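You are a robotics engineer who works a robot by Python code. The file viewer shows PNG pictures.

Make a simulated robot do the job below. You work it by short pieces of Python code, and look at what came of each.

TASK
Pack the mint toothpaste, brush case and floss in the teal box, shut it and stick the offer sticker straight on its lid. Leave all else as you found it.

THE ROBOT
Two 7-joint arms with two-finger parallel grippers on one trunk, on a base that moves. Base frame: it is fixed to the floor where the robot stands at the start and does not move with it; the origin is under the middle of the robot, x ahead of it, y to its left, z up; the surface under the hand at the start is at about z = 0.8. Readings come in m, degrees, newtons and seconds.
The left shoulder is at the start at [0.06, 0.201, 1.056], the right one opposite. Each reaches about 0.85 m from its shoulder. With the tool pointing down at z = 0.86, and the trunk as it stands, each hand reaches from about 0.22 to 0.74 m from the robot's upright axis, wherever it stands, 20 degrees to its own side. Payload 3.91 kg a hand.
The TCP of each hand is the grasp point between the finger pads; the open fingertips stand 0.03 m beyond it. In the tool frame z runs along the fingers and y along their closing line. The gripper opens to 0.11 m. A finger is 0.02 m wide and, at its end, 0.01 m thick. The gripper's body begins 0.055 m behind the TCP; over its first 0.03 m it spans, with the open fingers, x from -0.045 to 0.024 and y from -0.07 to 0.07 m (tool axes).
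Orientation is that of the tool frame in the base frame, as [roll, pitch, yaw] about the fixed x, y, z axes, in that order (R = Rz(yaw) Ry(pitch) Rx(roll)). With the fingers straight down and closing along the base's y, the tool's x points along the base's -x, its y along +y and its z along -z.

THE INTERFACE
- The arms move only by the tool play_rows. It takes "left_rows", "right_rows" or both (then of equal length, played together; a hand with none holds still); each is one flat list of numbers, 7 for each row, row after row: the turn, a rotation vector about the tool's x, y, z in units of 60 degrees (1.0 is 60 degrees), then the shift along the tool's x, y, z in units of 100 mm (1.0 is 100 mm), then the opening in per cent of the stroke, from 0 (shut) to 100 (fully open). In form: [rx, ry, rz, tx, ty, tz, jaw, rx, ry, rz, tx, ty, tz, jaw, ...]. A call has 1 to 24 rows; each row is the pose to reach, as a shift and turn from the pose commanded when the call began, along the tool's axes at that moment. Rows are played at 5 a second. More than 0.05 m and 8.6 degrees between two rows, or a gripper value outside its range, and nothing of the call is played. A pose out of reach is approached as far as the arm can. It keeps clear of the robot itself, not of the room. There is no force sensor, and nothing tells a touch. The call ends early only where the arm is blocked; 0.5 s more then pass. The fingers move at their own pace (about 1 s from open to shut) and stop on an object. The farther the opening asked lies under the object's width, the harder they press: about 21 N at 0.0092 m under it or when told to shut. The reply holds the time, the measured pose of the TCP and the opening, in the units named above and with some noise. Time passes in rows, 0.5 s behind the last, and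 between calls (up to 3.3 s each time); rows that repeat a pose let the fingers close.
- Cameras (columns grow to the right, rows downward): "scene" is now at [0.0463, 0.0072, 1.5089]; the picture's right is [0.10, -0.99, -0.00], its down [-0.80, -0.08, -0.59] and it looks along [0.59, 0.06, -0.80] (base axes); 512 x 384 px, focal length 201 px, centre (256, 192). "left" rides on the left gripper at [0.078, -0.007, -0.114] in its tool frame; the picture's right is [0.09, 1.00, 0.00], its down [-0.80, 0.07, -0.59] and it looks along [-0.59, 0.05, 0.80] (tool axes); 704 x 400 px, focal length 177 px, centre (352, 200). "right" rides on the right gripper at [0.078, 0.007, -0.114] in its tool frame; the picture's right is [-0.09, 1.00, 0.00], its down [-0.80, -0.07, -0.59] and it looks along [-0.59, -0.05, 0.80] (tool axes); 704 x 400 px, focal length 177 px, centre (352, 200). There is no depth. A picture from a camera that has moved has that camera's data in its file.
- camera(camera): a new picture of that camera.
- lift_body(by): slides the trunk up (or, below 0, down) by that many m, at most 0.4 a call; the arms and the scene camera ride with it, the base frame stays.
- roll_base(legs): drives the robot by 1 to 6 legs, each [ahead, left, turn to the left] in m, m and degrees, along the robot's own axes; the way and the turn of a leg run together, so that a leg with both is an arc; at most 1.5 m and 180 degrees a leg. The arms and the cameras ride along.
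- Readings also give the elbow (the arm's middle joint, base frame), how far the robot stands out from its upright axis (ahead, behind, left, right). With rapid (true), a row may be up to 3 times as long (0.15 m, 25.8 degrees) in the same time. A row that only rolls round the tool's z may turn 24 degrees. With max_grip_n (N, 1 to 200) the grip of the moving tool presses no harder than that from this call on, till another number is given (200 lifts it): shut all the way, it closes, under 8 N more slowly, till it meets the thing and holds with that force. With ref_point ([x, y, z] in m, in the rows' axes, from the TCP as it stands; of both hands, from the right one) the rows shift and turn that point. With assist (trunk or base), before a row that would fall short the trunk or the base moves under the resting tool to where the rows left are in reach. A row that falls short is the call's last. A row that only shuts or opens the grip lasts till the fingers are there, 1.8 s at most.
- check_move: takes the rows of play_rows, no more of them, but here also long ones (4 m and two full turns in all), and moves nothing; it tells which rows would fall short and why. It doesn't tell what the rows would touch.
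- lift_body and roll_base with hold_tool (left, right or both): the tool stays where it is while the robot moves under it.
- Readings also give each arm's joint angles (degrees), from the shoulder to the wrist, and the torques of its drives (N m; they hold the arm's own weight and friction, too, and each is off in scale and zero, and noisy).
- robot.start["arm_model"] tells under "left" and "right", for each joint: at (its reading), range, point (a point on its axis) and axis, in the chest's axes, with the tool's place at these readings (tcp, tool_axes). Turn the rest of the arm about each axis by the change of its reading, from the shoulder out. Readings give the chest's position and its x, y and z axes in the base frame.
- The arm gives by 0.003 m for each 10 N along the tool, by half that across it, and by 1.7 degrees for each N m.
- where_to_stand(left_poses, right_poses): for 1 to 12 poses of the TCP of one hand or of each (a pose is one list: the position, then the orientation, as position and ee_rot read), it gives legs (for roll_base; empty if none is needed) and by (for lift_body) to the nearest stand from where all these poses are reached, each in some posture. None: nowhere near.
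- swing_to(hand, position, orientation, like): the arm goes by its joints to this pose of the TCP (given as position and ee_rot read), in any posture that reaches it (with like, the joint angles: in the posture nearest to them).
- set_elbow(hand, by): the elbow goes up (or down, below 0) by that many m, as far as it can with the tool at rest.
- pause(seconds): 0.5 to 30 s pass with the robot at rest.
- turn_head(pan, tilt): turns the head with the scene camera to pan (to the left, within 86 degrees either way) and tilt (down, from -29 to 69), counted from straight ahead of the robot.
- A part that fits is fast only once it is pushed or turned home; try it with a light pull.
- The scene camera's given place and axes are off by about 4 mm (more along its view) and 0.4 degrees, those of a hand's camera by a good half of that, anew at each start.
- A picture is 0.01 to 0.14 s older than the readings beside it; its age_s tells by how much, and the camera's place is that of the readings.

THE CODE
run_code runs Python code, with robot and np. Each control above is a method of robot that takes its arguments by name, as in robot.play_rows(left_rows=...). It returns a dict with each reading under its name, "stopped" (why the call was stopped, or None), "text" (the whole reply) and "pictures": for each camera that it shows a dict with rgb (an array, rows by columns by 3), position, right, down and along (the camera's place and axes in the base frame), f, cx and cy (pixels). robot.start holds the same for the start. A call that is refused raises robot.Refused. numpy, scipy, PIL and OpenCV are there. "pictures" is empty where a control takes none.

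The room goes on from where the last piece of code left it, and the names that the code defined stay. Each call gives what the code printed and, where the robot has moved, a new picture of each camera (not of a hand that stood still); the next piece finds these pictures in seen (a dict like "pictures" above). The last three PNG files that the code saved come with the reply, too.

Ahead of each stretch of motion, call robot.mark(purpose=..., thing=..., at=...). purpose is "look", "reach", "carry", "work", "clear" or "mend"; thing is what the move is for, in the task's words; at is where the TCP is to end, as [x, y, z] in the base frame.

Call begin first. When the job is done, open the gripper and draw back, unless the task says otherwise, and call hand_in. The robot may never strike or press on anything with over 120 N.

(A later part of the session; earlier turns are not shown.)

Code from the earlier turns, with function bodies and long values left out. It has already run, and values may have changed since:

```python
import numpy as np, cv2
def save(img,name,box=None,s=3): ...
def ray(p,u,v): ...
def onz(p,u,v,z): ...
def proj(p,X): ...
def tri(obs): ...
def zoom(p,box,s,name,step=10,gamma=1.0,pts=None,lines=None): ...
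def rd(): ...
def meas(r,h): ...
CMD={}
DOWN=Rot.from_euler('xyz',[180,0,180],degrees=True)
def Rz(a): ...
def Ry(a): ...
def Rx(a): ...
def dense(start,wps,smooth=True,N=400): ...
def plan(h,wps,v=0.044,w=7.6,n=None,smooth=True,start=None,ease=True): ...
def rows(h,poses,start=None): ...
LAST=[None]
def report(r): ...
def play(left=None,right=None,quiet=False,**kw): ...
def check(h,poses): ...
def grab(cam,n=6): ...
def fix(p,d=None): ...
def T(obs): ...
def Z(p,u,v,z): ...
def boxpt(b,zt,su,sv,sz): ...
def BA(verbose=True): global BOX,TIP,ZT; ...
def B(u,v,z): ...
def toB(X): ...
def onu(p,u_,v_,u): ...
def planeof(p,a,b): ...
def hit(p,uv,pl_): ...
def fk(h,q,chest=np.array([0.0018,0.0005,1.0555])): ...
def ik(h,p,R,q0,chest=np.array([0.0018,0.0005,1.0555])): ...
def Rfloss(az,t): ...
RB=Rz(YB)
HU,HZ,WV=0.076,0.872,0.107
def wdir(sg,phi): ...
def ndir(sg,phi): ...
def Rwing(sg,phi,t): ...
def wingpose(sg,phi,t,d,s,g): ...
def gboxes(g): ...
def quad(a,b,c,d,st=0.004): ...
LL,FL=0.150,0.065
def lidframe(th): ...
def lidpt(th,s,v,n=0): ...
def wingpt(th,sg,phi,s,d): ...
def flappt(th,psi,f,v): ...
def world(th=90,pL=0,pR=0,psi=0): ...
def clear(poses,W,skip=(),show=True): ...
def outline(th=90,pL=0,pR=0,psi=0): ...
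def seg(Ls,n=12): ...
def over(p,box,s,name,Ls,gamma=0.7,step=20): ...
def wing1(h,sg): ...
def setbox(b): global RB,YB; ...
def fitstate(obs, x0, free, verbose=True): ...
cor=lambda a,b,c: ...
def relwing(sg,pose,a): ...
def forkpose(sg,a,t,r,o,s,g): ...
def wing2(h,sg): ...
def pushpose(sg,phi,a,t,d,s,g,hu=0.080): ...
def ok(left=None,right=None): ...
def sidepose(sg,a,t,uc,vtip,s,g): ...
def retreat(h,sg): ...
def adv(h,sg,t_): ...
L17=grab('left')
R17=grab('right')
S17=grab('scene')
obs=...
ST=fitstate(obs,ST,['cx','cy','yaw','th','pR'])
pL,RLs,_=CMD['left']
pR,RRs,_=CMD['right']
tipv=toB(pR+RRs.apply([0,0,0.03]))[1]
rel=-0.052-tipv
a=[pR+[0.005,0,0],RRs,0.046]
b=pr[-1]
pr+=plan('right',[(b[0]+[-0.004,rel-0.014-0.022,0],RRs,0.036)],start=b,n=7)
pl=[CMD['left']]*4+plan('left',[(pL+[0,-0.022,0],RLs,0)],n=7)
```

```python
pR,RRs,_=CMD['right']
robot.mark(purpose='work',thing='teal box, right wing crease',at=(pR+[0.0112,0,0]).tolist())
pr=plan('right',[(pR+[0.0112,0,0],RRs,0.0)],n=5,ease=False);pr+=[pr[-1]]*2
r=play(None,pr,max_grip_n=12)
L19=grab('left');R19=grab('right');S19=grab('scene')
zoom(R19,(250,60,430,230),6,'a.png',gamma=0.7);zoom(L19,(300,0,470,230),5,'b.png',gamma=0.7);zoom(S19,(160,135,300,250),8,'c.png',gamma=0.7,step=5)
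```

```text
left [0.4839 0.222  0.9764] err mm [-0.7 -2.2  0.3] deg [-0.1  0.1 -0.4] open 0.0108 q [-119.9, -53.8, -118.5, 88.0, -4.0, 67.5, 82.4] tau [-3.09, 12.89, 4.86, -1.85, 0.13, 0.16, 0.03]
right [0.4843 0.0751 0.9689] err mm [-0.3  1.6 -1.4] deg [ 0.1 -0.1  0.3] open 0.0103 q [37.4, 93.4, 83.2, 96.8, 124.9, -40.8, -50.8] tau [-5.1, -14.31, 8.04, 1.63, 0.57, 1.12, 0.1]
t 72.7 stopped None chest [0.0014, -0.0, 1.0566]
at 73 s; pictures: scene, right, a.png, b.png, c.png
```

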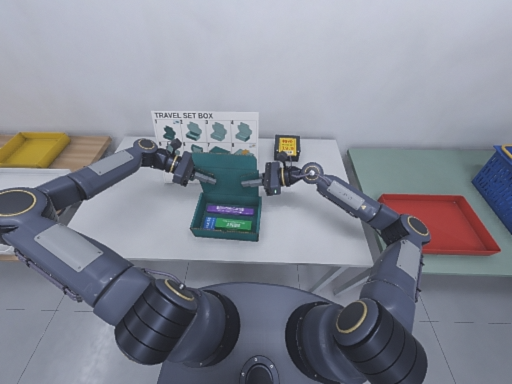

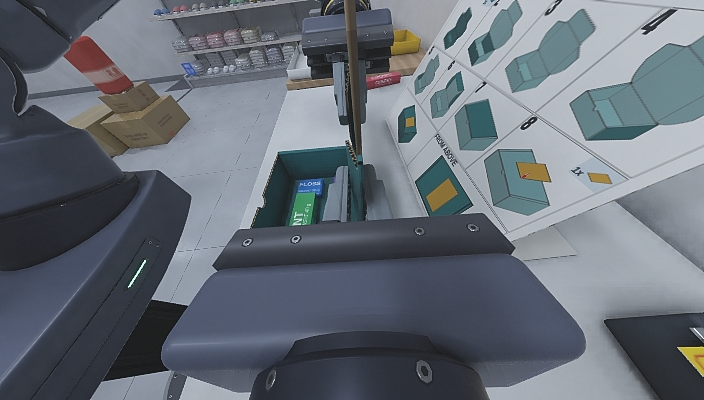

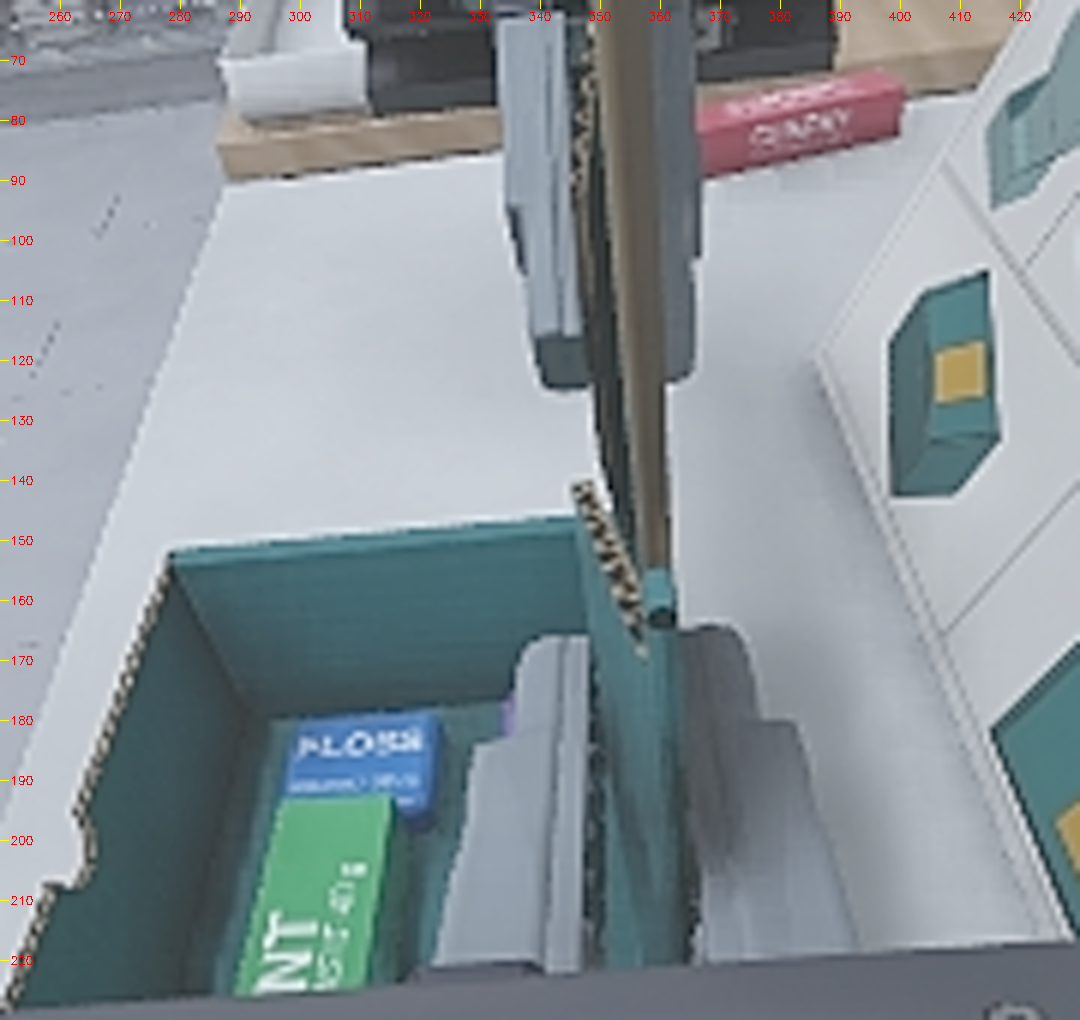

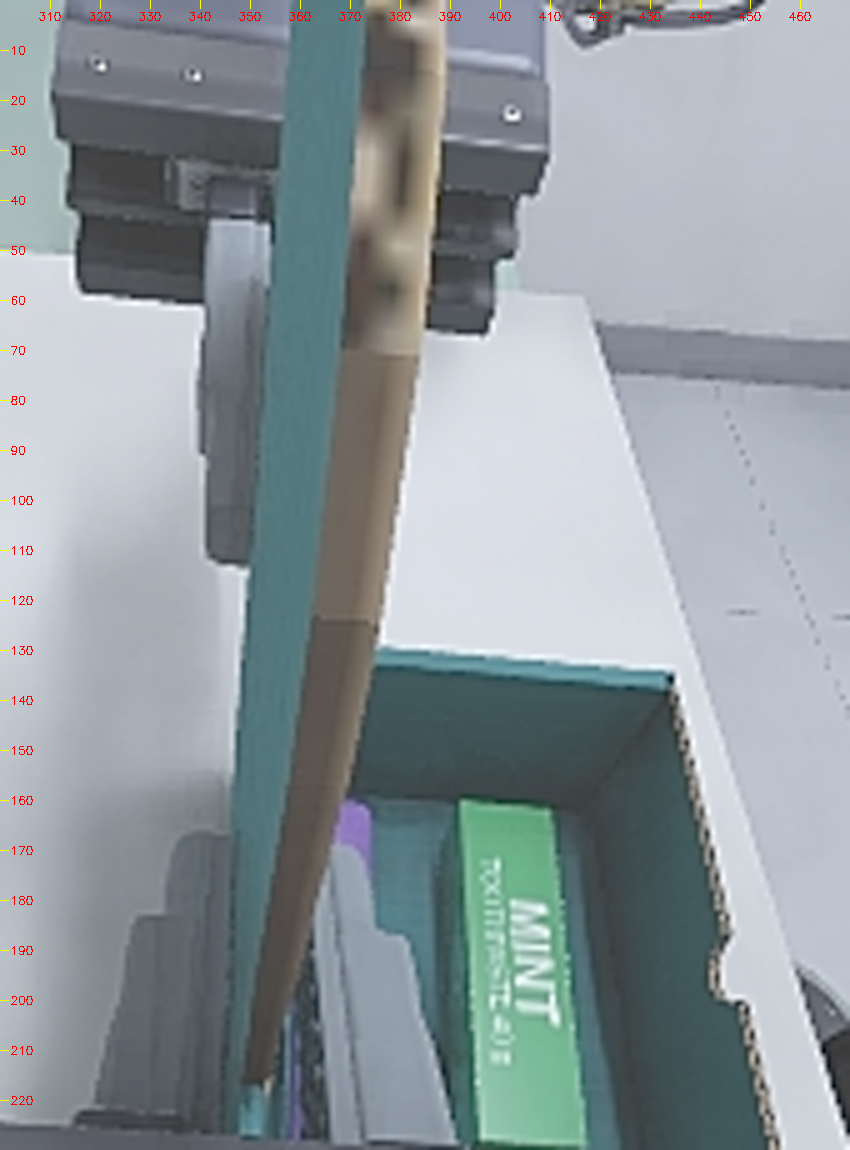

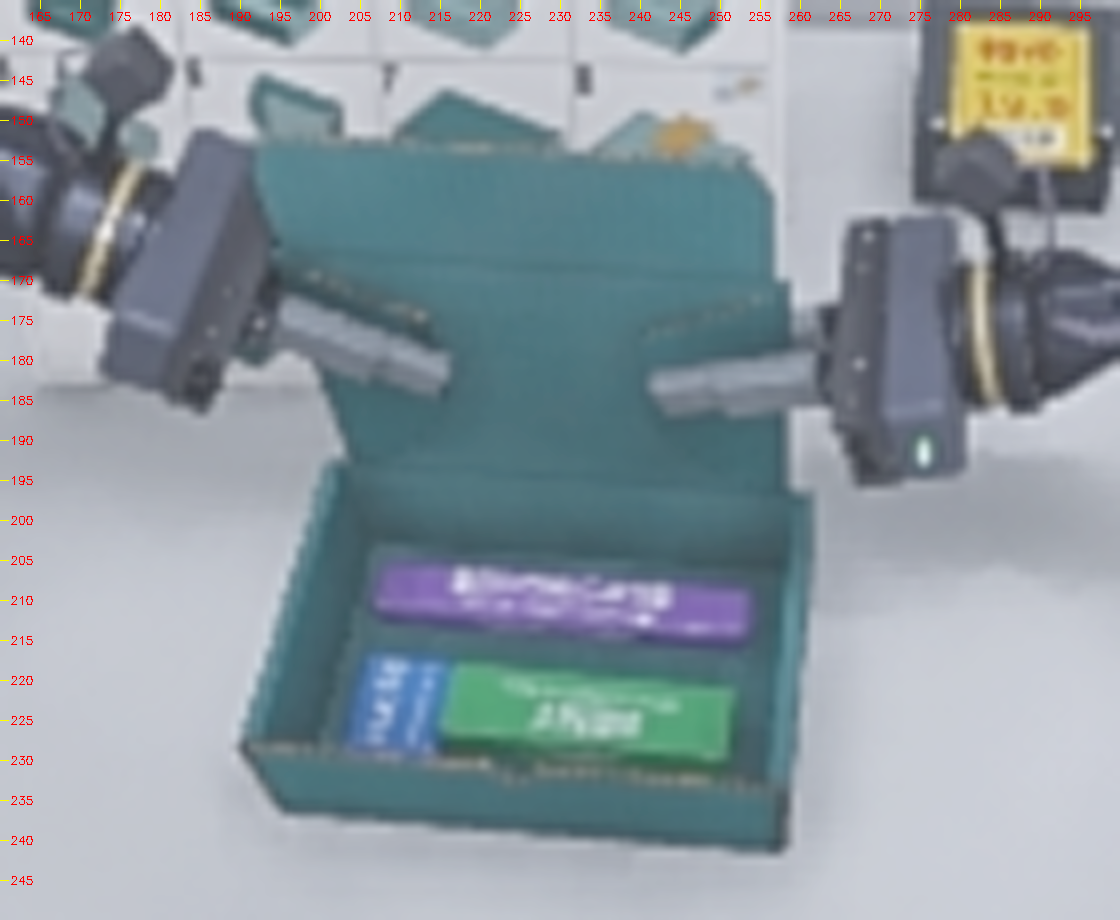

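```python
obs=[(L19,cor(-1,-1,1),434.5,135),(R19,cor(-1,1,1),278.3,152),
     (R19,lambda s:lidpt(s['th'],LL,-0.1085),359.5,157),(L19,lambda s:lidpt(s['th'],LL,0.1085),350,220),
     (S19,cor(-1,1,1),190,228.3),(S19,cor(-1,-1,0),258.2,241.7),(S19,cor(-1,1,0),195.3,236.5),(S19,cor(-1,-1,1),259,233.3)]
ST=fitstate(obs,ST,['cx','cy','yaw','th'])
for h,sg in (('left',1),('right',-1)):
    p,R=meas(LAST[0],h);g=LAST[0][h+'_opening'];print(h,'rear pad tip',toB(p+R.apply([0,-sg*g/2,0.03])))
def Rtop(beta): return RB*Ry(-beta)*Rz(90)*DOWN
def flapdir(th,psi):
    a,m=lidframe(th);c,s=np.cos(np.radians(psi)),np.sin(np.radians(psi));return a*c+m*s,-a*s+m*c
def toppose(th,psi,beta,f,g,v,lift=0.0):
    # near finger tip lies on the outer face of the flap, f from the crease
    a,m=lidframe(th);fd,k=flapdir(th,psi)
    Q=np.array([HU,v,HZ])+a*LL+fd*f-(0.0017+lift)*k
    R=Rtop(beta);Rl=RB.inv()*R
    cands=[np.array([0,g/2,0.03]),np.array([0,g/2+0.0075,0.03]),np.array([0,g/2+0.01,0.025])]
    inner=Rl.apply(cands[0]);dep=max((Rl.apply(c)-inner)@k for c in cands)
    return [B(*(Q-dep*k))-R.apply(cands[0]),R,g]
def gapfor(th,psi,beta,f):
    a,m=lidframe(th);fd,k=flapdir(th,psi);Q=fd*f-0.0017*k
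    e=np.array([np.cos(np.radians(beta)),0,np.sin(np.radians(beta))])
    return (-0.0017-Q@m)/(e@m)
for b in (-20,-25,-30,-35): print(b,gapfor(90,114,b,0.04))
VP=-0.01
for b in (-20,-30,-35):
    q=LAST[0]['left_joint angles']
    for th,psi,be in ((90,0,b),(90,60,b),(90,114,b),(60,114,b+30),(21,114,b+69)):
        p,R,g=toppose(th,psi,be,0.04,0.046,VP);q,e=ik('left',p,R,q);pts=fk('left',q)[2]
        print(b,th,psi,p,q.round(0),round(e,1),'wrist',pts[5],'elbow',pts[3])
```

```text
{'cx': 0.4111, 'cy': 0.1522, 'yaw': 0.3388, 'th': 90.2665, 'pL': 148.0376, 'pR': 84.9694, 'psi': 0.0} [[-0.5, 1.6], [1.2, 1.3], [0.3, 4.1], [0.1, 5.2], [0.4, 0.1], [1.3, 0.7], [0.1, 0.7], [-0.5, 1.2]]
left rear pad tip [0.0783 0.0428 0.9624]
right rear pad tip [ 0.0779 -0.0486  0.9607]
-20 0.04143192118117433
-25 0.04295811109185414
-30 0.044956268521452895
-35 0.04752874740455079
-20 90 0 [0.5284 0.1428 1.0823] [-128.  -48.  -90.   94.  -50.   83.  134.] 126.8 wrist [0.4516 0.2707 1.2567] elbow [0.2153 0.466  1.199 ]
-20 90 60 [0.4859 0.1426 1.0649] [-128.  -48.  -90.   97.  -48.   86.  137.] 104.7 wrist [0.4408 0.256  1.2477] elbow [0.2153 0.466  1.1989]
-20 90 114 [0.4818 0.1426 1.0276] [-128.  -55.  -90.   99.  -54.   87.  140.] 99.1 wrist [0.4476 0.2546 1.2109] elbow [0.231  0.4738 1.1617]
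-20 60 114 [0.4047 0.1421 1.0041] [-128.  -43.  -90.  120.  -66.   74.  153.] 29.7 wrist [0.3483 0.183  1.2035] elbow [0.2022 0.4578 1.2252]
-20 21 114 [0.3399 0.1417 0.9228] [-127.  -83.  -90.  151. -128.  101.  171.] 35.7 wrist [0.22   0.1677 1.0764] elbow [0.2619 0.468  1.0029]
-30 90 0 [0.5302 0.1429 1.0765] [-128.  -52.  -90.   91.  -46.   88.  136.] 143.2 wrist [0.4675 0.286  1.2422] elbow [0.2245 0.4709 1.1781]
-30 90 60 [0.4882 0.1426 1.058 ] [-128.  -53.  -90.   95.  -46.   91.  140.] 120.4 wrist [0.4593 0.2721 1.2303] elbow [0.2266 0.4719 1.173 ]
-30 90 114 [0.4848 0.1426 1.0218] [-128.  -60.  -90.   96.  -51.   92.  141.] 114.5 wrist [0.4664 0.2699 1.1942] elbow [0.24   0.4767 1.1365]
-30 60 114 [0.4102 0.1421 1.0005] [-128.  -49.  -90.  115.  -62.   80.  149.] 42.5 wrist [0.3763 0.1988 1.2016] elbow [0.2158 0.4663 1.198 ]
-30 21 114 [0.3465 0.1418 0.9235] [-127.  -83.  -87.  149. -120.  102.  171.] 24.1 wrist [0.2299 0.1681 1.0878] elbow [0.2639 0.4666 1.0035]
-35 90 0 [0.531  0.1429 1.0734] [-128.  -54.  -90.   90.  -45.   90.  138.] 150.9 wrist [0.4758 0.2938 1.2329] elbow [0.2293 0.473  1.1663]
-35 90 60 [0.4894 0.1426 1.0549] [-128.  -56.  -90.   93.  -44.   94.  141.] 127.9 wrist [0.4686 0.2801 1.22  ] elbow [0.232  0.4741 1.1592]
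-35 90 114 [0.4859 0.1426 1.0187] [-128.  -62.  -90.   95.  -50.   95.  143.] 121.7 wrist [0.4757 0.2773 1.1839] elbow [0.2442 0.4775 1.1229]
-35 60 114 [0.4128 0.1422 0.9984] [-128.  -51.  -90.  113.  -60.   83.  148.] 49.3 wrist [0.3895 0.2069 1.1983] elbow [0.2221 0.4697 1.1837]
-35 21 114 [0.3498 0.1418 0.9235] [-128.  -83.  -85.  146. -114.  102.  171.] 20.6 wrist [0.2442 0.167  1.0951] elbow [0.2667 0.4646 1.0042]
at 73 s; pictures: none, as the robot has not moved
```

```python
for roll in (90,-90):
  def Rtop(beta): return RB*Ry(-beta)*Rz(roll)*DOWN
  for b in (-20,-32):
    q=[-10,40,-10,80,0,90,roll+20]
    for th,psi,be in ((90,0,-15),(90,114,b),(60,114,b+30),(21,114,b+69),(0,114,20)):
        p,R,g=toppose(th,psi,be,0.04,0.046,VP)
        if roll<0: p=p+R.apply([0,0.046,0])
        q,e=ik('left',p,R,q);pts=fk('left',q)[2]
        print(roll,b,th,psi,p,q.round(0),round(e,1),'wrist',pts[5],'elbow',pts[3])
def Rtop(beta): return RB*Ry(-beta)*Rz(90)*DOWN
pL,RLs,_=CMD['left']
s0=[pL,RLs,0.06]
preF=toppose(90,0,-15,0.05,0.046,VP,lift=0.012)
pl=[s0]+plan('left',[(pL+[-0.003,0.085,0.012],RLs,0.06),(pL+[0.01,0.10,0.09],Rwing(1,0,50),0.055),(preF[0]+[0,0.09,0.05],Rwing(1,-20,75),0.046),preF],start=s0)
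print(len(pl));ok(pl)
```

```text
90 -20 90 0 [0.5272 0.1428 1.085 ] [-19.  43.  -9.  57. -10.  99. 104.] 0.0 wrist [0.5802 0.1433 1.283 ] elbow [0.2784 0.2162 1.3135]
90 -20 90 114 [0.4818 0.1426 1.0276] [-18.  41. -10.  73.  -9.  90. 106.] 0.0 wrist [0.5519 0.1431 1.2202] elbow [0.2683 0.225  1.3212]
90 -20 60 114 [0.4047 0.1421 1.0041] [-28.  16. -10. 115. -26.  49. 124.] 0.0 wrist [0.3691 0.142  1.206 ] elbow [0.1425 0.2728 1.3759]
90 -20 21 114 [0.3399 0.1417 0.9228] [-80.  49. -60. 151.   6. -28. 119.] 18.6 wrist [0.2055 0.1255 1.0672] elbow [0.1032 0.04   1.3492]
90 -20 0 114 [0.3632 0.1419 0.8708] [-51.  39. -42. 137.  -5.  -2. 110.] 0.0 wrist [0.2931 0.1416 1.0635] elbow [0.1942 0.1378 1.3593]
90 -32 90 0 [0.5272 0.1428 1.085 ] [-19.  43.  -9.  57. -10.  99. 104.] 0.0 wrist [0.5802 0.1433 1.283 ] elbow [0.2784 0.2162 1.3135]
90 -32 90 114 [0.4853 0.1426 1.0205] [-15.  49.  -9.  63.  -6. 104. 104.] 0.0 wrist [0.5939 0.1433 1.1944] elbow [0.3051 0.2147 1.2884]
90 -32 60 114 [0.4113 0.1422 0.9997] [-24.  23.  -9. 106. -18.  60. 116.] 0.0 wrist [0.4184 0.1423 1.2046] elbow [0.1793 0.2601 1.3667]
90 -32 21 114 [0.3478 0.1418 0.9235] [-75.  37. -59. 149.   4. -17. 108.] 0.0 wrist [0.2244 0.1412 1.0872] elbow [0.1134 0.1129 1.3774]
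90 -32 0 114 [0.3632 0.1419 0.8708] [-51.  39. -42. 137.   0.  -2. 105.] 0.0 wrist [0.2931 0.1416 1.0635] elbow [0.1944 0.1386 1.3594]
-90 -20 90 0 [0.5188 0.1428 1.085 ] [-19.  42.  -9.  60. -10.  98. -75.] 0.0 wrist [0.5718 0.1431 1.2831] elbow [0.2714 0.2193 1.3191]
-90 -20 90 114 [0.4796 0.1426 1.0324] [-19.  40.  -9.  73.  -9.  91. -74.] 0.0 wrist [0.5497 0.1429 1.225 ] elbow [0.2655 0.2262 1.3232]
-90 -20 60 114 [0.4005 0.1421 1.0071] [-28.  15.  -9. 116. -27.  49. -55.] 0.0 wrist [0.3648 0.1419 1.209 ] elbow [0.138  0.2756 1.3764]
-90 -20 21 114 [0.3347 0.1417 0.9225] [  17.   43.   52.  151. -122.   76.   40.] 21.7 wrist [0.2035 0.122  1.0686] elbow [0.2785 0.3515 1.2662]
-90 -20 0 114 [0.3538 0.1418 0.8666] [  31.   46.   52.  138. -103.   57.   10.] 0.0 wrist [0.2837 0.1414 1.0593] elbow [0.2688 0.3989 1.2347]
-90 -32 90 0 [0.5188 0.1428 1.085 ] [-19.  42.  -9.  60. -10.  98. -75.] 0.0 wrist [0.5718 0.1431 1.2831] elbow [0.2714 0.2193 1.3191]
-90 -32 90 114 [0.4828 0.1426 1.0262] [-16.  48.  -9.  63.  -6. 104. -76.] 0.0 wrist [0.5914 0.1432 1.2001] elbow [0.302  0.2159 1.2915]
-90 -32 60 114 [0.4062 0.1421 1.0034] [-24.  22.  -8. 107. -18.  61. -63.] 0.0 wrist [0.4134 0.1421 1.2083] elbow [0.1742 0.2628 1.3681]
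-90 -32 21 114 [0.3416 0.1417 0.9232] [  -2.   23.   23.  150. -118.   43.   40.] 0.0 wrist [0.2182 0.1409 1.0869] elbow [0.1892 0.3049 1.3508]
-90 -32 0 114 [0.3538 0.1418 0.8666] [   2.   33.   19.  139. -101.   34.   17.] 0.0 wrist [0.2837 0.1414 1.0593] elbow [0.2421 0.3058 1.3211]
16
left hand would fall short: row 9, 10, 11, 12, 13, 14, 15, 16 (row 9: joint 1 at its end (1 is at the shoulder); short by 0.024 m and 5.0 degrees; another posture of the arm reaches the last pose; with assist the robot looks for a place from which the rows are in reach)
at 73 s; pictures: scene
```

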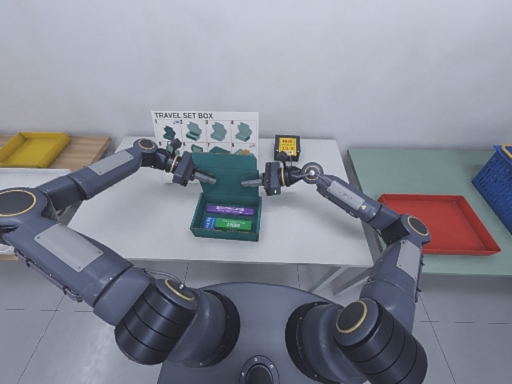

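```python
GT=0.059
pl=[s0]+plan('left',[(pL+[-0.003,0.075,0.015],RLs,0.06),(pL+[0.0,0.125,0.06],Rwing(1,0,36),GT)],start=s0,v=0.025)
ok(pl)
q=LAST[0]['left_joint angles']
for p,R,g in pl: q,e=ik('left',p,R,q)
qa=q
W=world(90,88,172)
for nm,tgt in (('near',[preF[0]+[0.008,0.02,0.05],Rtop(-15),GT]),('far',[preF[0]+[0.008,0.08,0.07],Rtop(-15),GT])):
    qb,e=ik('left',tgt[0],tgt[1],[-19,43,-9,57,-10,99,104]);print(nm,qa.round(0),qb.round(0),e)
    ps=[]
    for k in np.linspace(0,1,11):
        p,R,pts=fk('left',qa+(qb-qa)*k);ps.append([p,R,GT]);print(p,R.apply([0,0,1]),'elbow',pts[3])
    clear(ps,W)
```

```text
every row is in reach
near [-118.  -47. -119.   69.   -7.   90.   81.] [-17.  47.  -9.  39. -10. 113. 100.] 0.0022295632949277185
[0.4846 0.3492 1.0361] [ 0.0048 -0.809  -0.5878] elbow [0.1752 0.4876 1.1953]
[0.4641 0.4008 1.1278] [ 0.1881 -0.7309 -0.6561] elbow [0.1226 0.4797 1.2382]
[0.4338 0.4224 1.2143] [ 0.3256 -0.6137 -0.7193] elbow [0.081  0.4543 1.2798]
[0.4066 0.4131 1.288 ] [ 0.4109 -0.4753 -0.778 ] elbow [0.0549 0.4155 1.3178]
[0.3927 0.3785 1.3416] [ 0.4427 -0.3322 -0.8329] elbow [0.0474 0.3685 1.3497]
[0.397  0.3287 1.3698] [ 0.423  -0.1983 -0.8842] elbow [0.0591 0.3193 1.3728]
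[0.4187 0.2748 1.3697] [ 0.3555 -0.0847 -0.9308] elbow [0.0887 0.2739 1.3848]
[0.4524 0.2269 1.3421] [ 0.2451 -0.0008 -0.9695] elbow [0.1327 0.2375 1.384 ]
[0.49   0.1912 1.291 ] [ 0.0986  0.0455 -0.9941] elbow [0.186  0.214  1.3693]
[0.5236 0.1702 1.2227] [-0.0742  0.047  -0.9961] elbow [0.2424 0.2056 1.3404]
[0.5472 0.1629 1.145 ] [-0.2588 -0.0015 -0.9659] elbow [0.2954 0.2126 1.2983]
{'lid': (0.0646, 'tip-', 0), 'flap': (0.0418, 'tip+', 10), 'wingL': (0.0604, 'tip+', 0), 'wingR': (0.1405, 'tip+', 10), 'walls': (0.1521, 'tip+', 0), 'sheet': (0.1357, 'body', 0)}
far [-118.  -47. -119.   69.   -7.   90.   81.] [-19.  45. -30.  37.  -0. 114.  88.] 4.855122583989464
[0.4846 0.3492 1.0361] [ 0.0048 -0.809  -0.5878] elbow [0.1752 0.4876 1.1953]
[0.4632 0.4052 1.1203] [ 0.1838 -0.7367 -0.6508] elbow [0.1235 0.48   1.2375]
[0.4327 0.4335 1.201 ] [ 0.3188 -0.627  -0.7109] elbow [0.0822 0.4553 1.2785]
[0.4047 0.433  1.2718] [ 0.4038 -0.4962 -0.7686] elbow [0.0559 0.4176 1.3161]
[0.389  0.4082 1.3262] [ 0.4375 -0.3595 -0.8243] elbow [0.0474 0.3717 1.3479]
[0.3907 0.3677 1.3588] [ 0.4212 -0.2294 -0.8775] elbow [0.0575 0.3232 1.3713]
[0.4101 0.3216 1.366 ] [ 0.3582 -0.1165 -0.9263] elbow [0.0851 0.278  1.3842]
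[0.4428 0.2792 1.3469] [ 0.253  -0.0297 -0.967 ] elbow [0.127  0.2409 1.3848]
[0.4816 0.2471 1.3035] [ 0.1121  0.023  -0.9934] elbow [0.1786 0.2159 1.3721]
[0.5181 0.2284 1.2401] [-0.0552  0.0345 -0.9979] elbow [0.234  0.2054 1.3456]
[0.5455 0.2229 1.1632] [-0.2353 -0.0004 -0.9719] elbow [0.2871 0.2099 1.3061]
{'lid': (0.0646, 'tip-', 0), 'flap': (0.0579, 'tip+', 10), 'wingL': (0.0604, 'tip+', 0), 'wingR': (0.1841, 'tip+', 10), 'walls': (0.1521, 'tip+', 0), 'sheet': (0.1357, 'body', 0)}
at 73 s; pictures: scene
```

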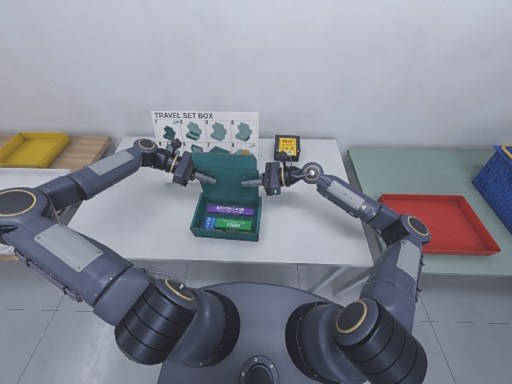

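```python
preF=toppose(90,0,-12,0.05,GT,VP,lift=0.010)
def flapseq():
    return [toppose(90,ps,be,f,GT,VP) for ps,be,f in ((0,-12,0.046),(15,-13,0.045),(30,-14,0.044),(45,-15,0.043),(60,-16,0.042),(75,-16,0.041),(90,-16,0.04),(103,-16,0.04),(113,-16,0.04))]
def lowerseq(ths,v=VP): return [toppose(th,113,-16+(90-th)*38/69,0.04,GT,v) for th in ths]
cands={}
for x in (0.42,0.38,0.35):
  for y in (0.33,0.27):
    for z in (1.10,1.15):
        pl=[s0]+plan('left',[(pL+[-0.005,0.075,0.015],RLs,0.06),((0.45,0.35,1.05),Rwing(1,3,45),GT),((x,y,z),Rwing(1,0,72),GT),((0.47,0.19,1.16),Rtop(0),GT),(preF[0]+[0.003,0.005,0.045],Rtop(-10),GT),preF],start=s0)
        k=max(1,int(np.ceil(len(pl)/18)))
        test=pl[::k]+[preF]+flapseq()[2::3]
        tx=robot.check_move(left_rows=rows('left',test))['text'];cands[x,y,z]=pl
        print(x,y,z,len(pl),tx[:150])
```

```text
0.42 0.33 1.1 17 left hand would fall short: row 12, 13, 14, 15, 16, 17, 18, 19, 20, 21 (row 12: joint 1 at its end (1 is at the shoulder); short by 0.032 m and 3.0 de
0.42 0.33 1.15 17 left hand would fall short: row 12, 13, 14, 15, 16, 17, 18, 19, 20, 21 (row 12: joint 1 at its end (1 is at the shoulder); short by 0.037 m and 3.0 de
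0.42 0.27 1.1 16 left hand would fall short: row 11, 12, 13, 14, 15, 16, 17, 18, 19, 20 (row 11: joint 1 at its end (1 is at the shoulder); short by 0.023 m and 3.0 de
0.42 0.27 1.15 16 left hand would fall short: row 11, 12, 13, 14, 15, 16, 17, 18, 19, 20 (row 11: joint 1 at its end (1 is at the shoulder); short by 0.025 m and 4.0 de
0.38 0.33 1.1 18 left hand would fall short: row 13, 14, 15, 16, 17, 18, 19, 20, 21, 22 (row 13: joint 1 at its end (1 is at the shoulder); short by 0.035 m and 3.0 de
0.38 0.33 1.15 18 left hand would fall short: row 13, 14, 15, 16, 17, 18, 19, 20, 21, 22 (row 13: joint 1 at its end (1 is at the shoulder); short by 0.039 m and 3.0 de
0.38 0.27 1.1 17 left hand would fall short: row 12, 13, 14, 15, 16, 17, 18, 19, 20, 21 (row 12: joint 1 at its end (1 is at the shoulder); short by 0.03 m and 3.0 deg
0.38 0.27 1.15 17 left hand would fall short: row 12, 13, 14, 15, 16, 17, 18, 19, 20, 21 (row 12: joint 1 at its end (1 is at the shoulder); short by 0.031 m and 4.0 de
0.35 0.33 1.1 18 every row is in reach
0.35 0.33 1.15 18 every row is in reach
0.35 0.27 1.1 17 every row is in reach
0.35 0.27 1.15 18 every row is in reach
at 73 s; pictures: scene
```

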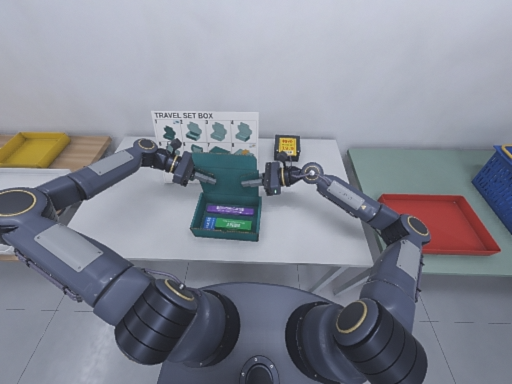

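```python
pl=[s0]+plan('left',[(pL+[-0.005,0.075,0.015],RLs,0.06),((0.445,0.345,1.05),Rwing(1,3,45),GT),((0.34,0.30,1.12),Rwing(1,0,72),GT),((0.47,0.19,1.16),Rtop(0),GT),(preF[0]+[0.003,0.005,0.045],Rtop(-10),GT),preF],start=s0,v=0.04)
pl=[[p,R,GT] for p,R,g in pl]
W=world(90,88,172);clear(pl[4:],W);print(len(pl))
if ok((pl+flapseq()[4::4])[-24:]):
    robot.mark(purpose='reach',thing='teal box, tuck flap',at=preF[0].tolist())
    r=play(pl)
    L20=grab('left');R20=grab('right');S20=grab('scene')
    O=outline(90,88,172)
    over(R20,(250,0,430,230),5,'a.png',O);over(L20,(200,0,520,230),4,'b.png',O);over(S20,(160,135,300,250),8,'c.png',O,step=5)
```

```text
{'lid': (0.0476, 'tip-', 0), 'flap': (0.0108, 'tip+', 14), 'wingL': (0.0471, 'tip+', 0), 'wingR': (0.0855, 'tip+', 14), 'walls': (0.1388, 'tip+', 0), 'sheet': (0.1447, 'body', 14)}
19
every row is in reach
left [0.5405 0.1426 1.0956] err mm [-2.2 -0.3  0.4] deg [-0.2 -0.  -0. ] open 0.0584 q [-39.7, 54.4, -63.1, 54.7, 25.2, 101.3, 82.8] tau [-5.24, -13.86, -2.72, -5.7, -0.14, 0.37, 0.02]
right [0.4845 0.0729 0.9697] err mm [-0.1 -0.6 -0.6] deg [-0.1  0.1  0.2] open 0.0086 q [37.5, 93.1, 83.2, 97.0, 125.0, -40.7, -50.4] tau [-5.75, -13.26, 7.73, 2.04, 0.75, 0.79, -0.02]
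t 78.7 stopped None chest [0.0028, -0.0006, 1.0554]
at 79 s; pictures: scene, left, a.png, b.png, c.png
```

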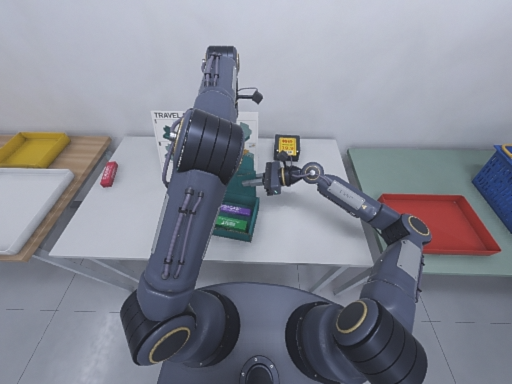

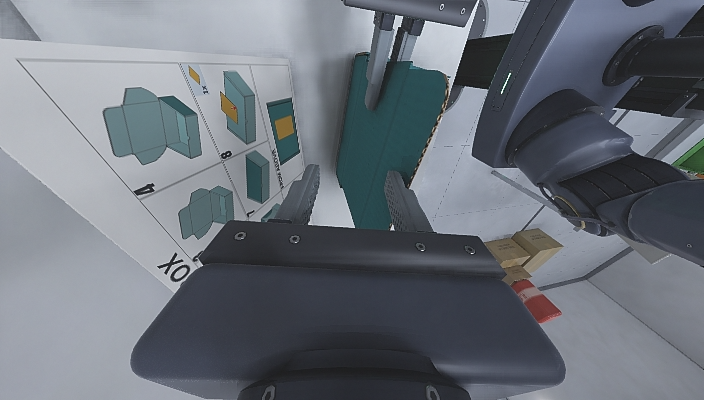

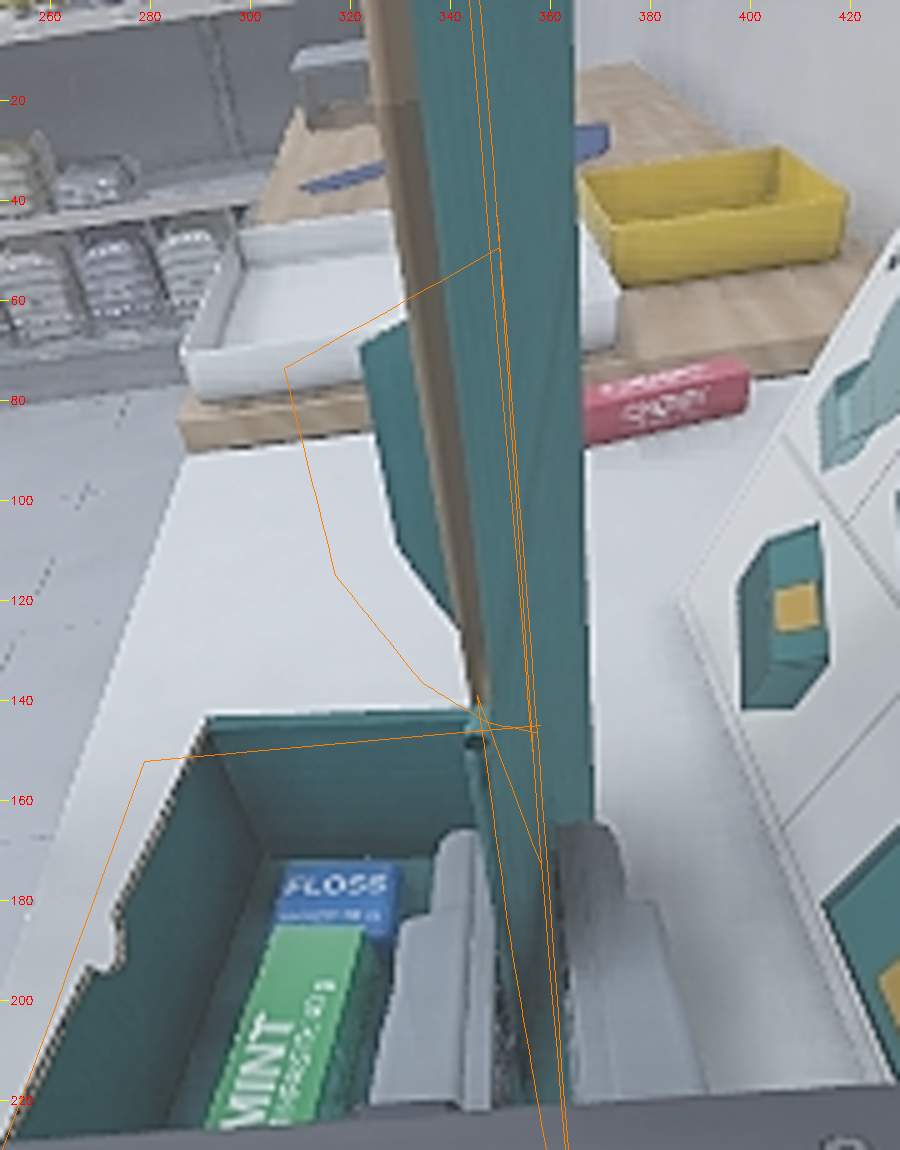

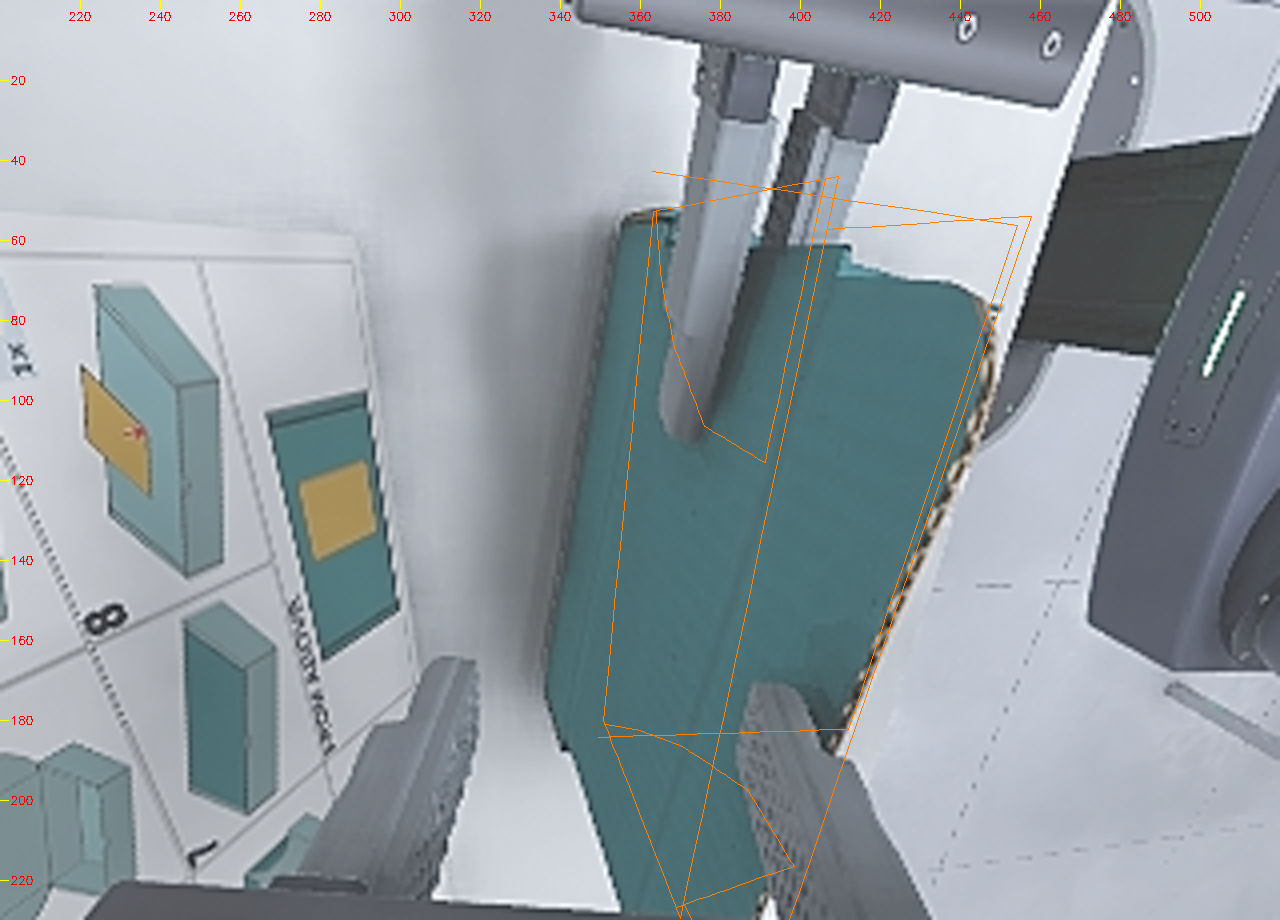

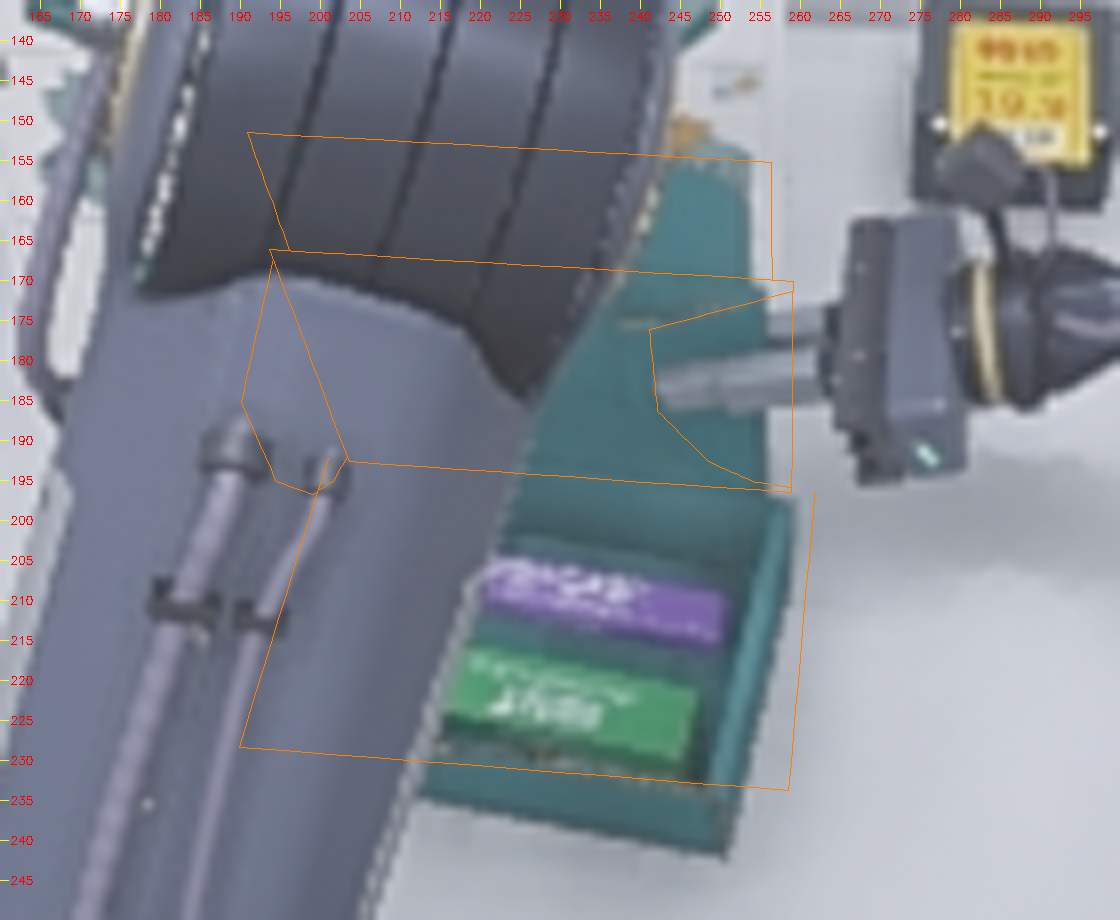

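```python
obs=[(R20,cor(-1,1,1),291.3,143),(R20,lambda s:lidpt(s['th'],LL,-0.1085),345.5,143),
     (R20,lambda s:wingpt(s['th'],1,s['pL'],0.124,0.06),322,69.5),(R20,lambda s:wingpt(s['th'],1,s['pL'],0.068,0.06),329.5,110),
     (R20,lambda s:B(-0.074,0.111,0.803),303,171.5),
     (S20,cor(-1,-1,0),251,242.3),(S20,cor(-1,-1,1),251.5,234.5),(S20,cor(1,-1,1),259.3,197.3),
     (L20,cor(1,-1,1),355.5,54),(L20,lambda s:lidpt(s['th'],LL,-0.1085),411.5,61.5),(L20,cor(-1,-1,1),450,76)]
ST.update(pL=88,pR=173)
ST=fitstate(obs,ST,['cx','cy','yaw','th','pL'])
O=outline(ST['th'],ST['pL'],173)
over(R20,(250,0,430,230),5,'a.png',O);over(L20,(200,0,520,230),4,'b.png',O)
p,R=meas(LAST[0],'right');print(toB(p+R.apply([0,0,0.03])),toB(p))
```

```text
{'cx': 0.4195, 'cy': 0.1702, 'yaw': -5.5605, 'th': 89.2343, 'pL': 89.3668, 'pR': 173.0, 'psi': 0.0} [[1.2, 1.2], [0.2, 3.0], [-1.7, -0.6], [-0.5, -0.1], [-0.4, -0.5], [0.6, -0.2], [-2.0, -1.0], [-0.9, -0.5], [18.4, -2.5], [-0.4, 0.2], [-1.5, 0.4]]
[ 0.0712 -0.0619  0.9614] [ 0.0742 -0.0906  0.9697]
at 79 s; pictures: a.png, b.png
```

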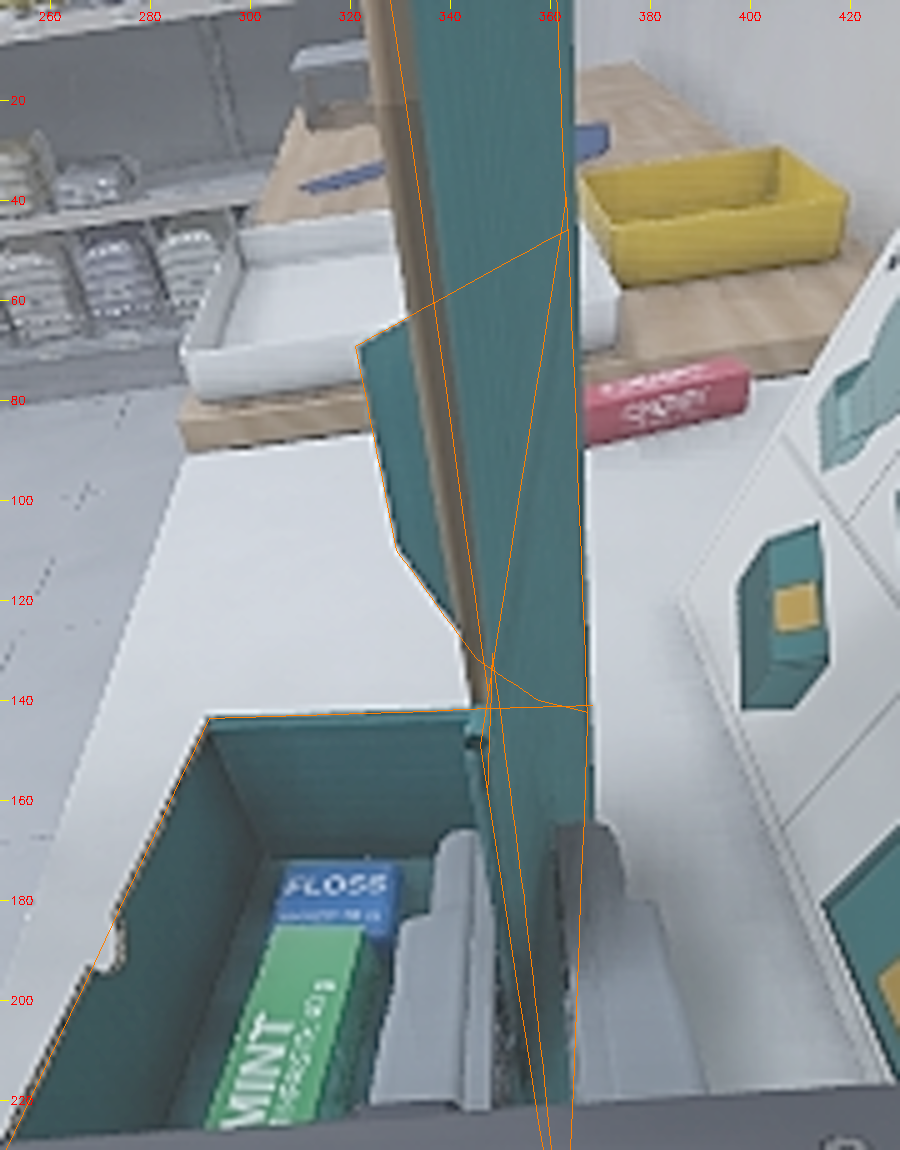

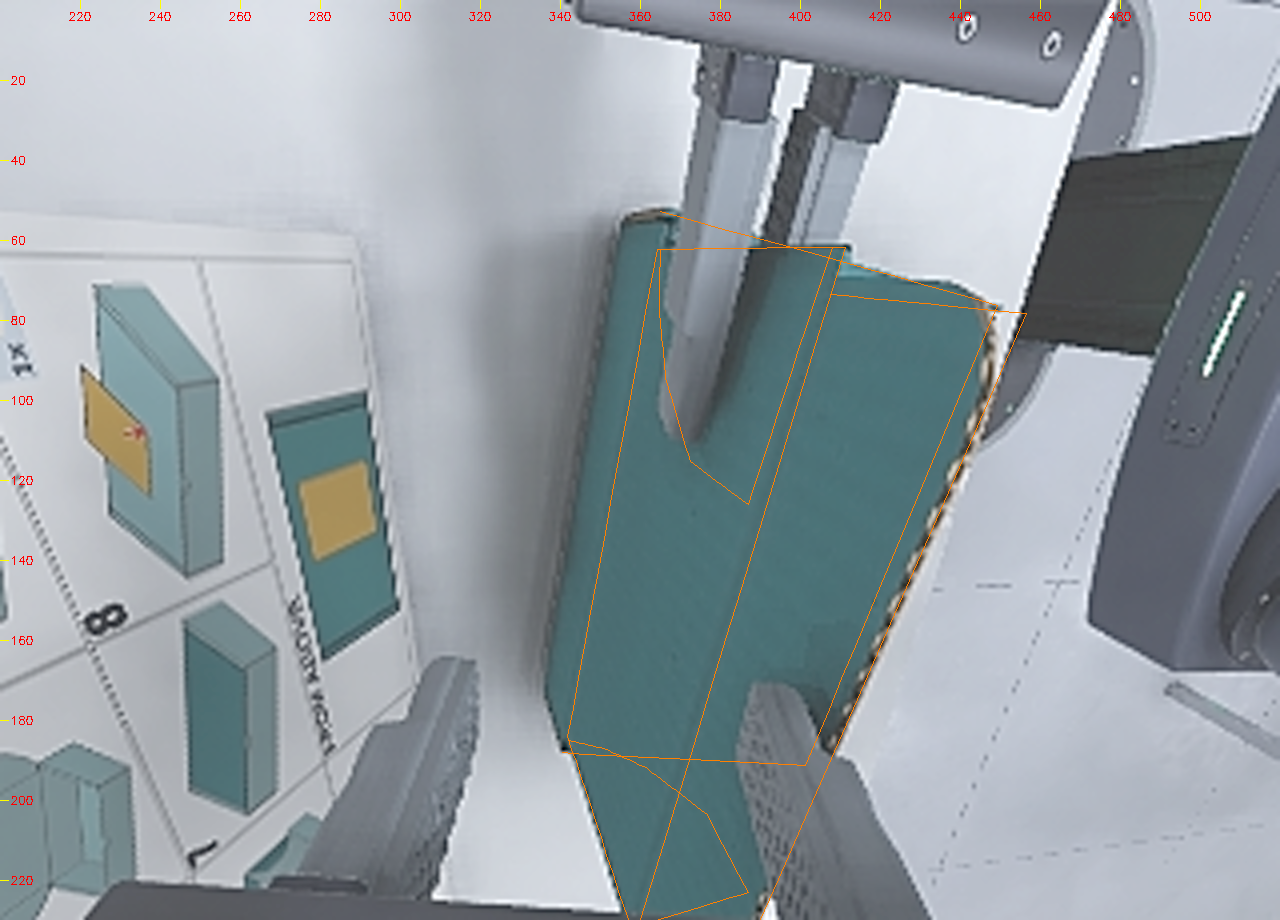

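```python
VP=-0.02
pl=plan('left',[toppose(90,3,-12,0.046,GT,VP)],n=2,ease=False)+[toppose(90,ps,be,f,GT,VP) for ps,be,f in ((14,-13,0.0455),(27,-14,0.045),(41,-15,0.044),(55,-16,0.043),(69,-16,0.042),(83,-16,0.041),(96,-16,0.04),(107,-16,0.04),(113,-16,0.04))]
print([np.round(toB(p),3).tolist() for p,R,g in pl])
pr=[CMD['right']]*len(pl)
if ok(pl,pr):
    robot.mark(purpose='work',thing='teal box, tuck flap',at=pl[-1][0].tolist())
    r=play(pl,pr,max_grip_n=20)
    L21=grab('left');R21=grab('right');S21=grab('scene')
    O=outline(90,89,173,113)
    over(R21,(200,0,430,230),5,'a.png',O);over(L21,(200,0,560,230),4,'b.png',O);over(S21,(160,135,300,250),8,'c.png',O,step=5)
```

```text
[[0.122, -0.018, 1.093], [0.119, -0.02, 1.092], [0.109, -0.02, 1.091], [0.098, -0.02, 1.087], [0.088, -0.02, 1.08], [0.08, -0.02, 1.071], [0.074, -0.02, 1.06], [0.072, -0.02, 1.049], [0.073, -0.02, 1.04], [0.074, -0.02, 1.033], [0.075, -0.02, 1.029]]
every row is in reach
left [0.4902 0.1422 1.0292] err mm [-2.1 -0.8  0.6] deg [ 0.3  0.3 -0.3] open 0.0593 q [-46.3, 53.8, -63.0, 74.2, 22.3, 90.3, 74.7] tau [-4.64, -11.04, -2.08, -4.38, 0.17, -0.1, 0.01]
right [0.4847 0.0727 0.9702] err mm [ 0.1 -0.8 -0.1] deg [-0.6 -0.5 -0.2] open 0.0085 q [37.3, 92.5, 82.8, 97.3, 124.3, -40.2, -49.8] tau [-7.38, -14.12, 10.06, 2.7, 1.46, 1.47, 0.11]
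t 81.9 stopped None chest [0.0027, -0.0007, 1.0552]
at 82 s; pictures: scene, left, a.png, b.png, c.png
```

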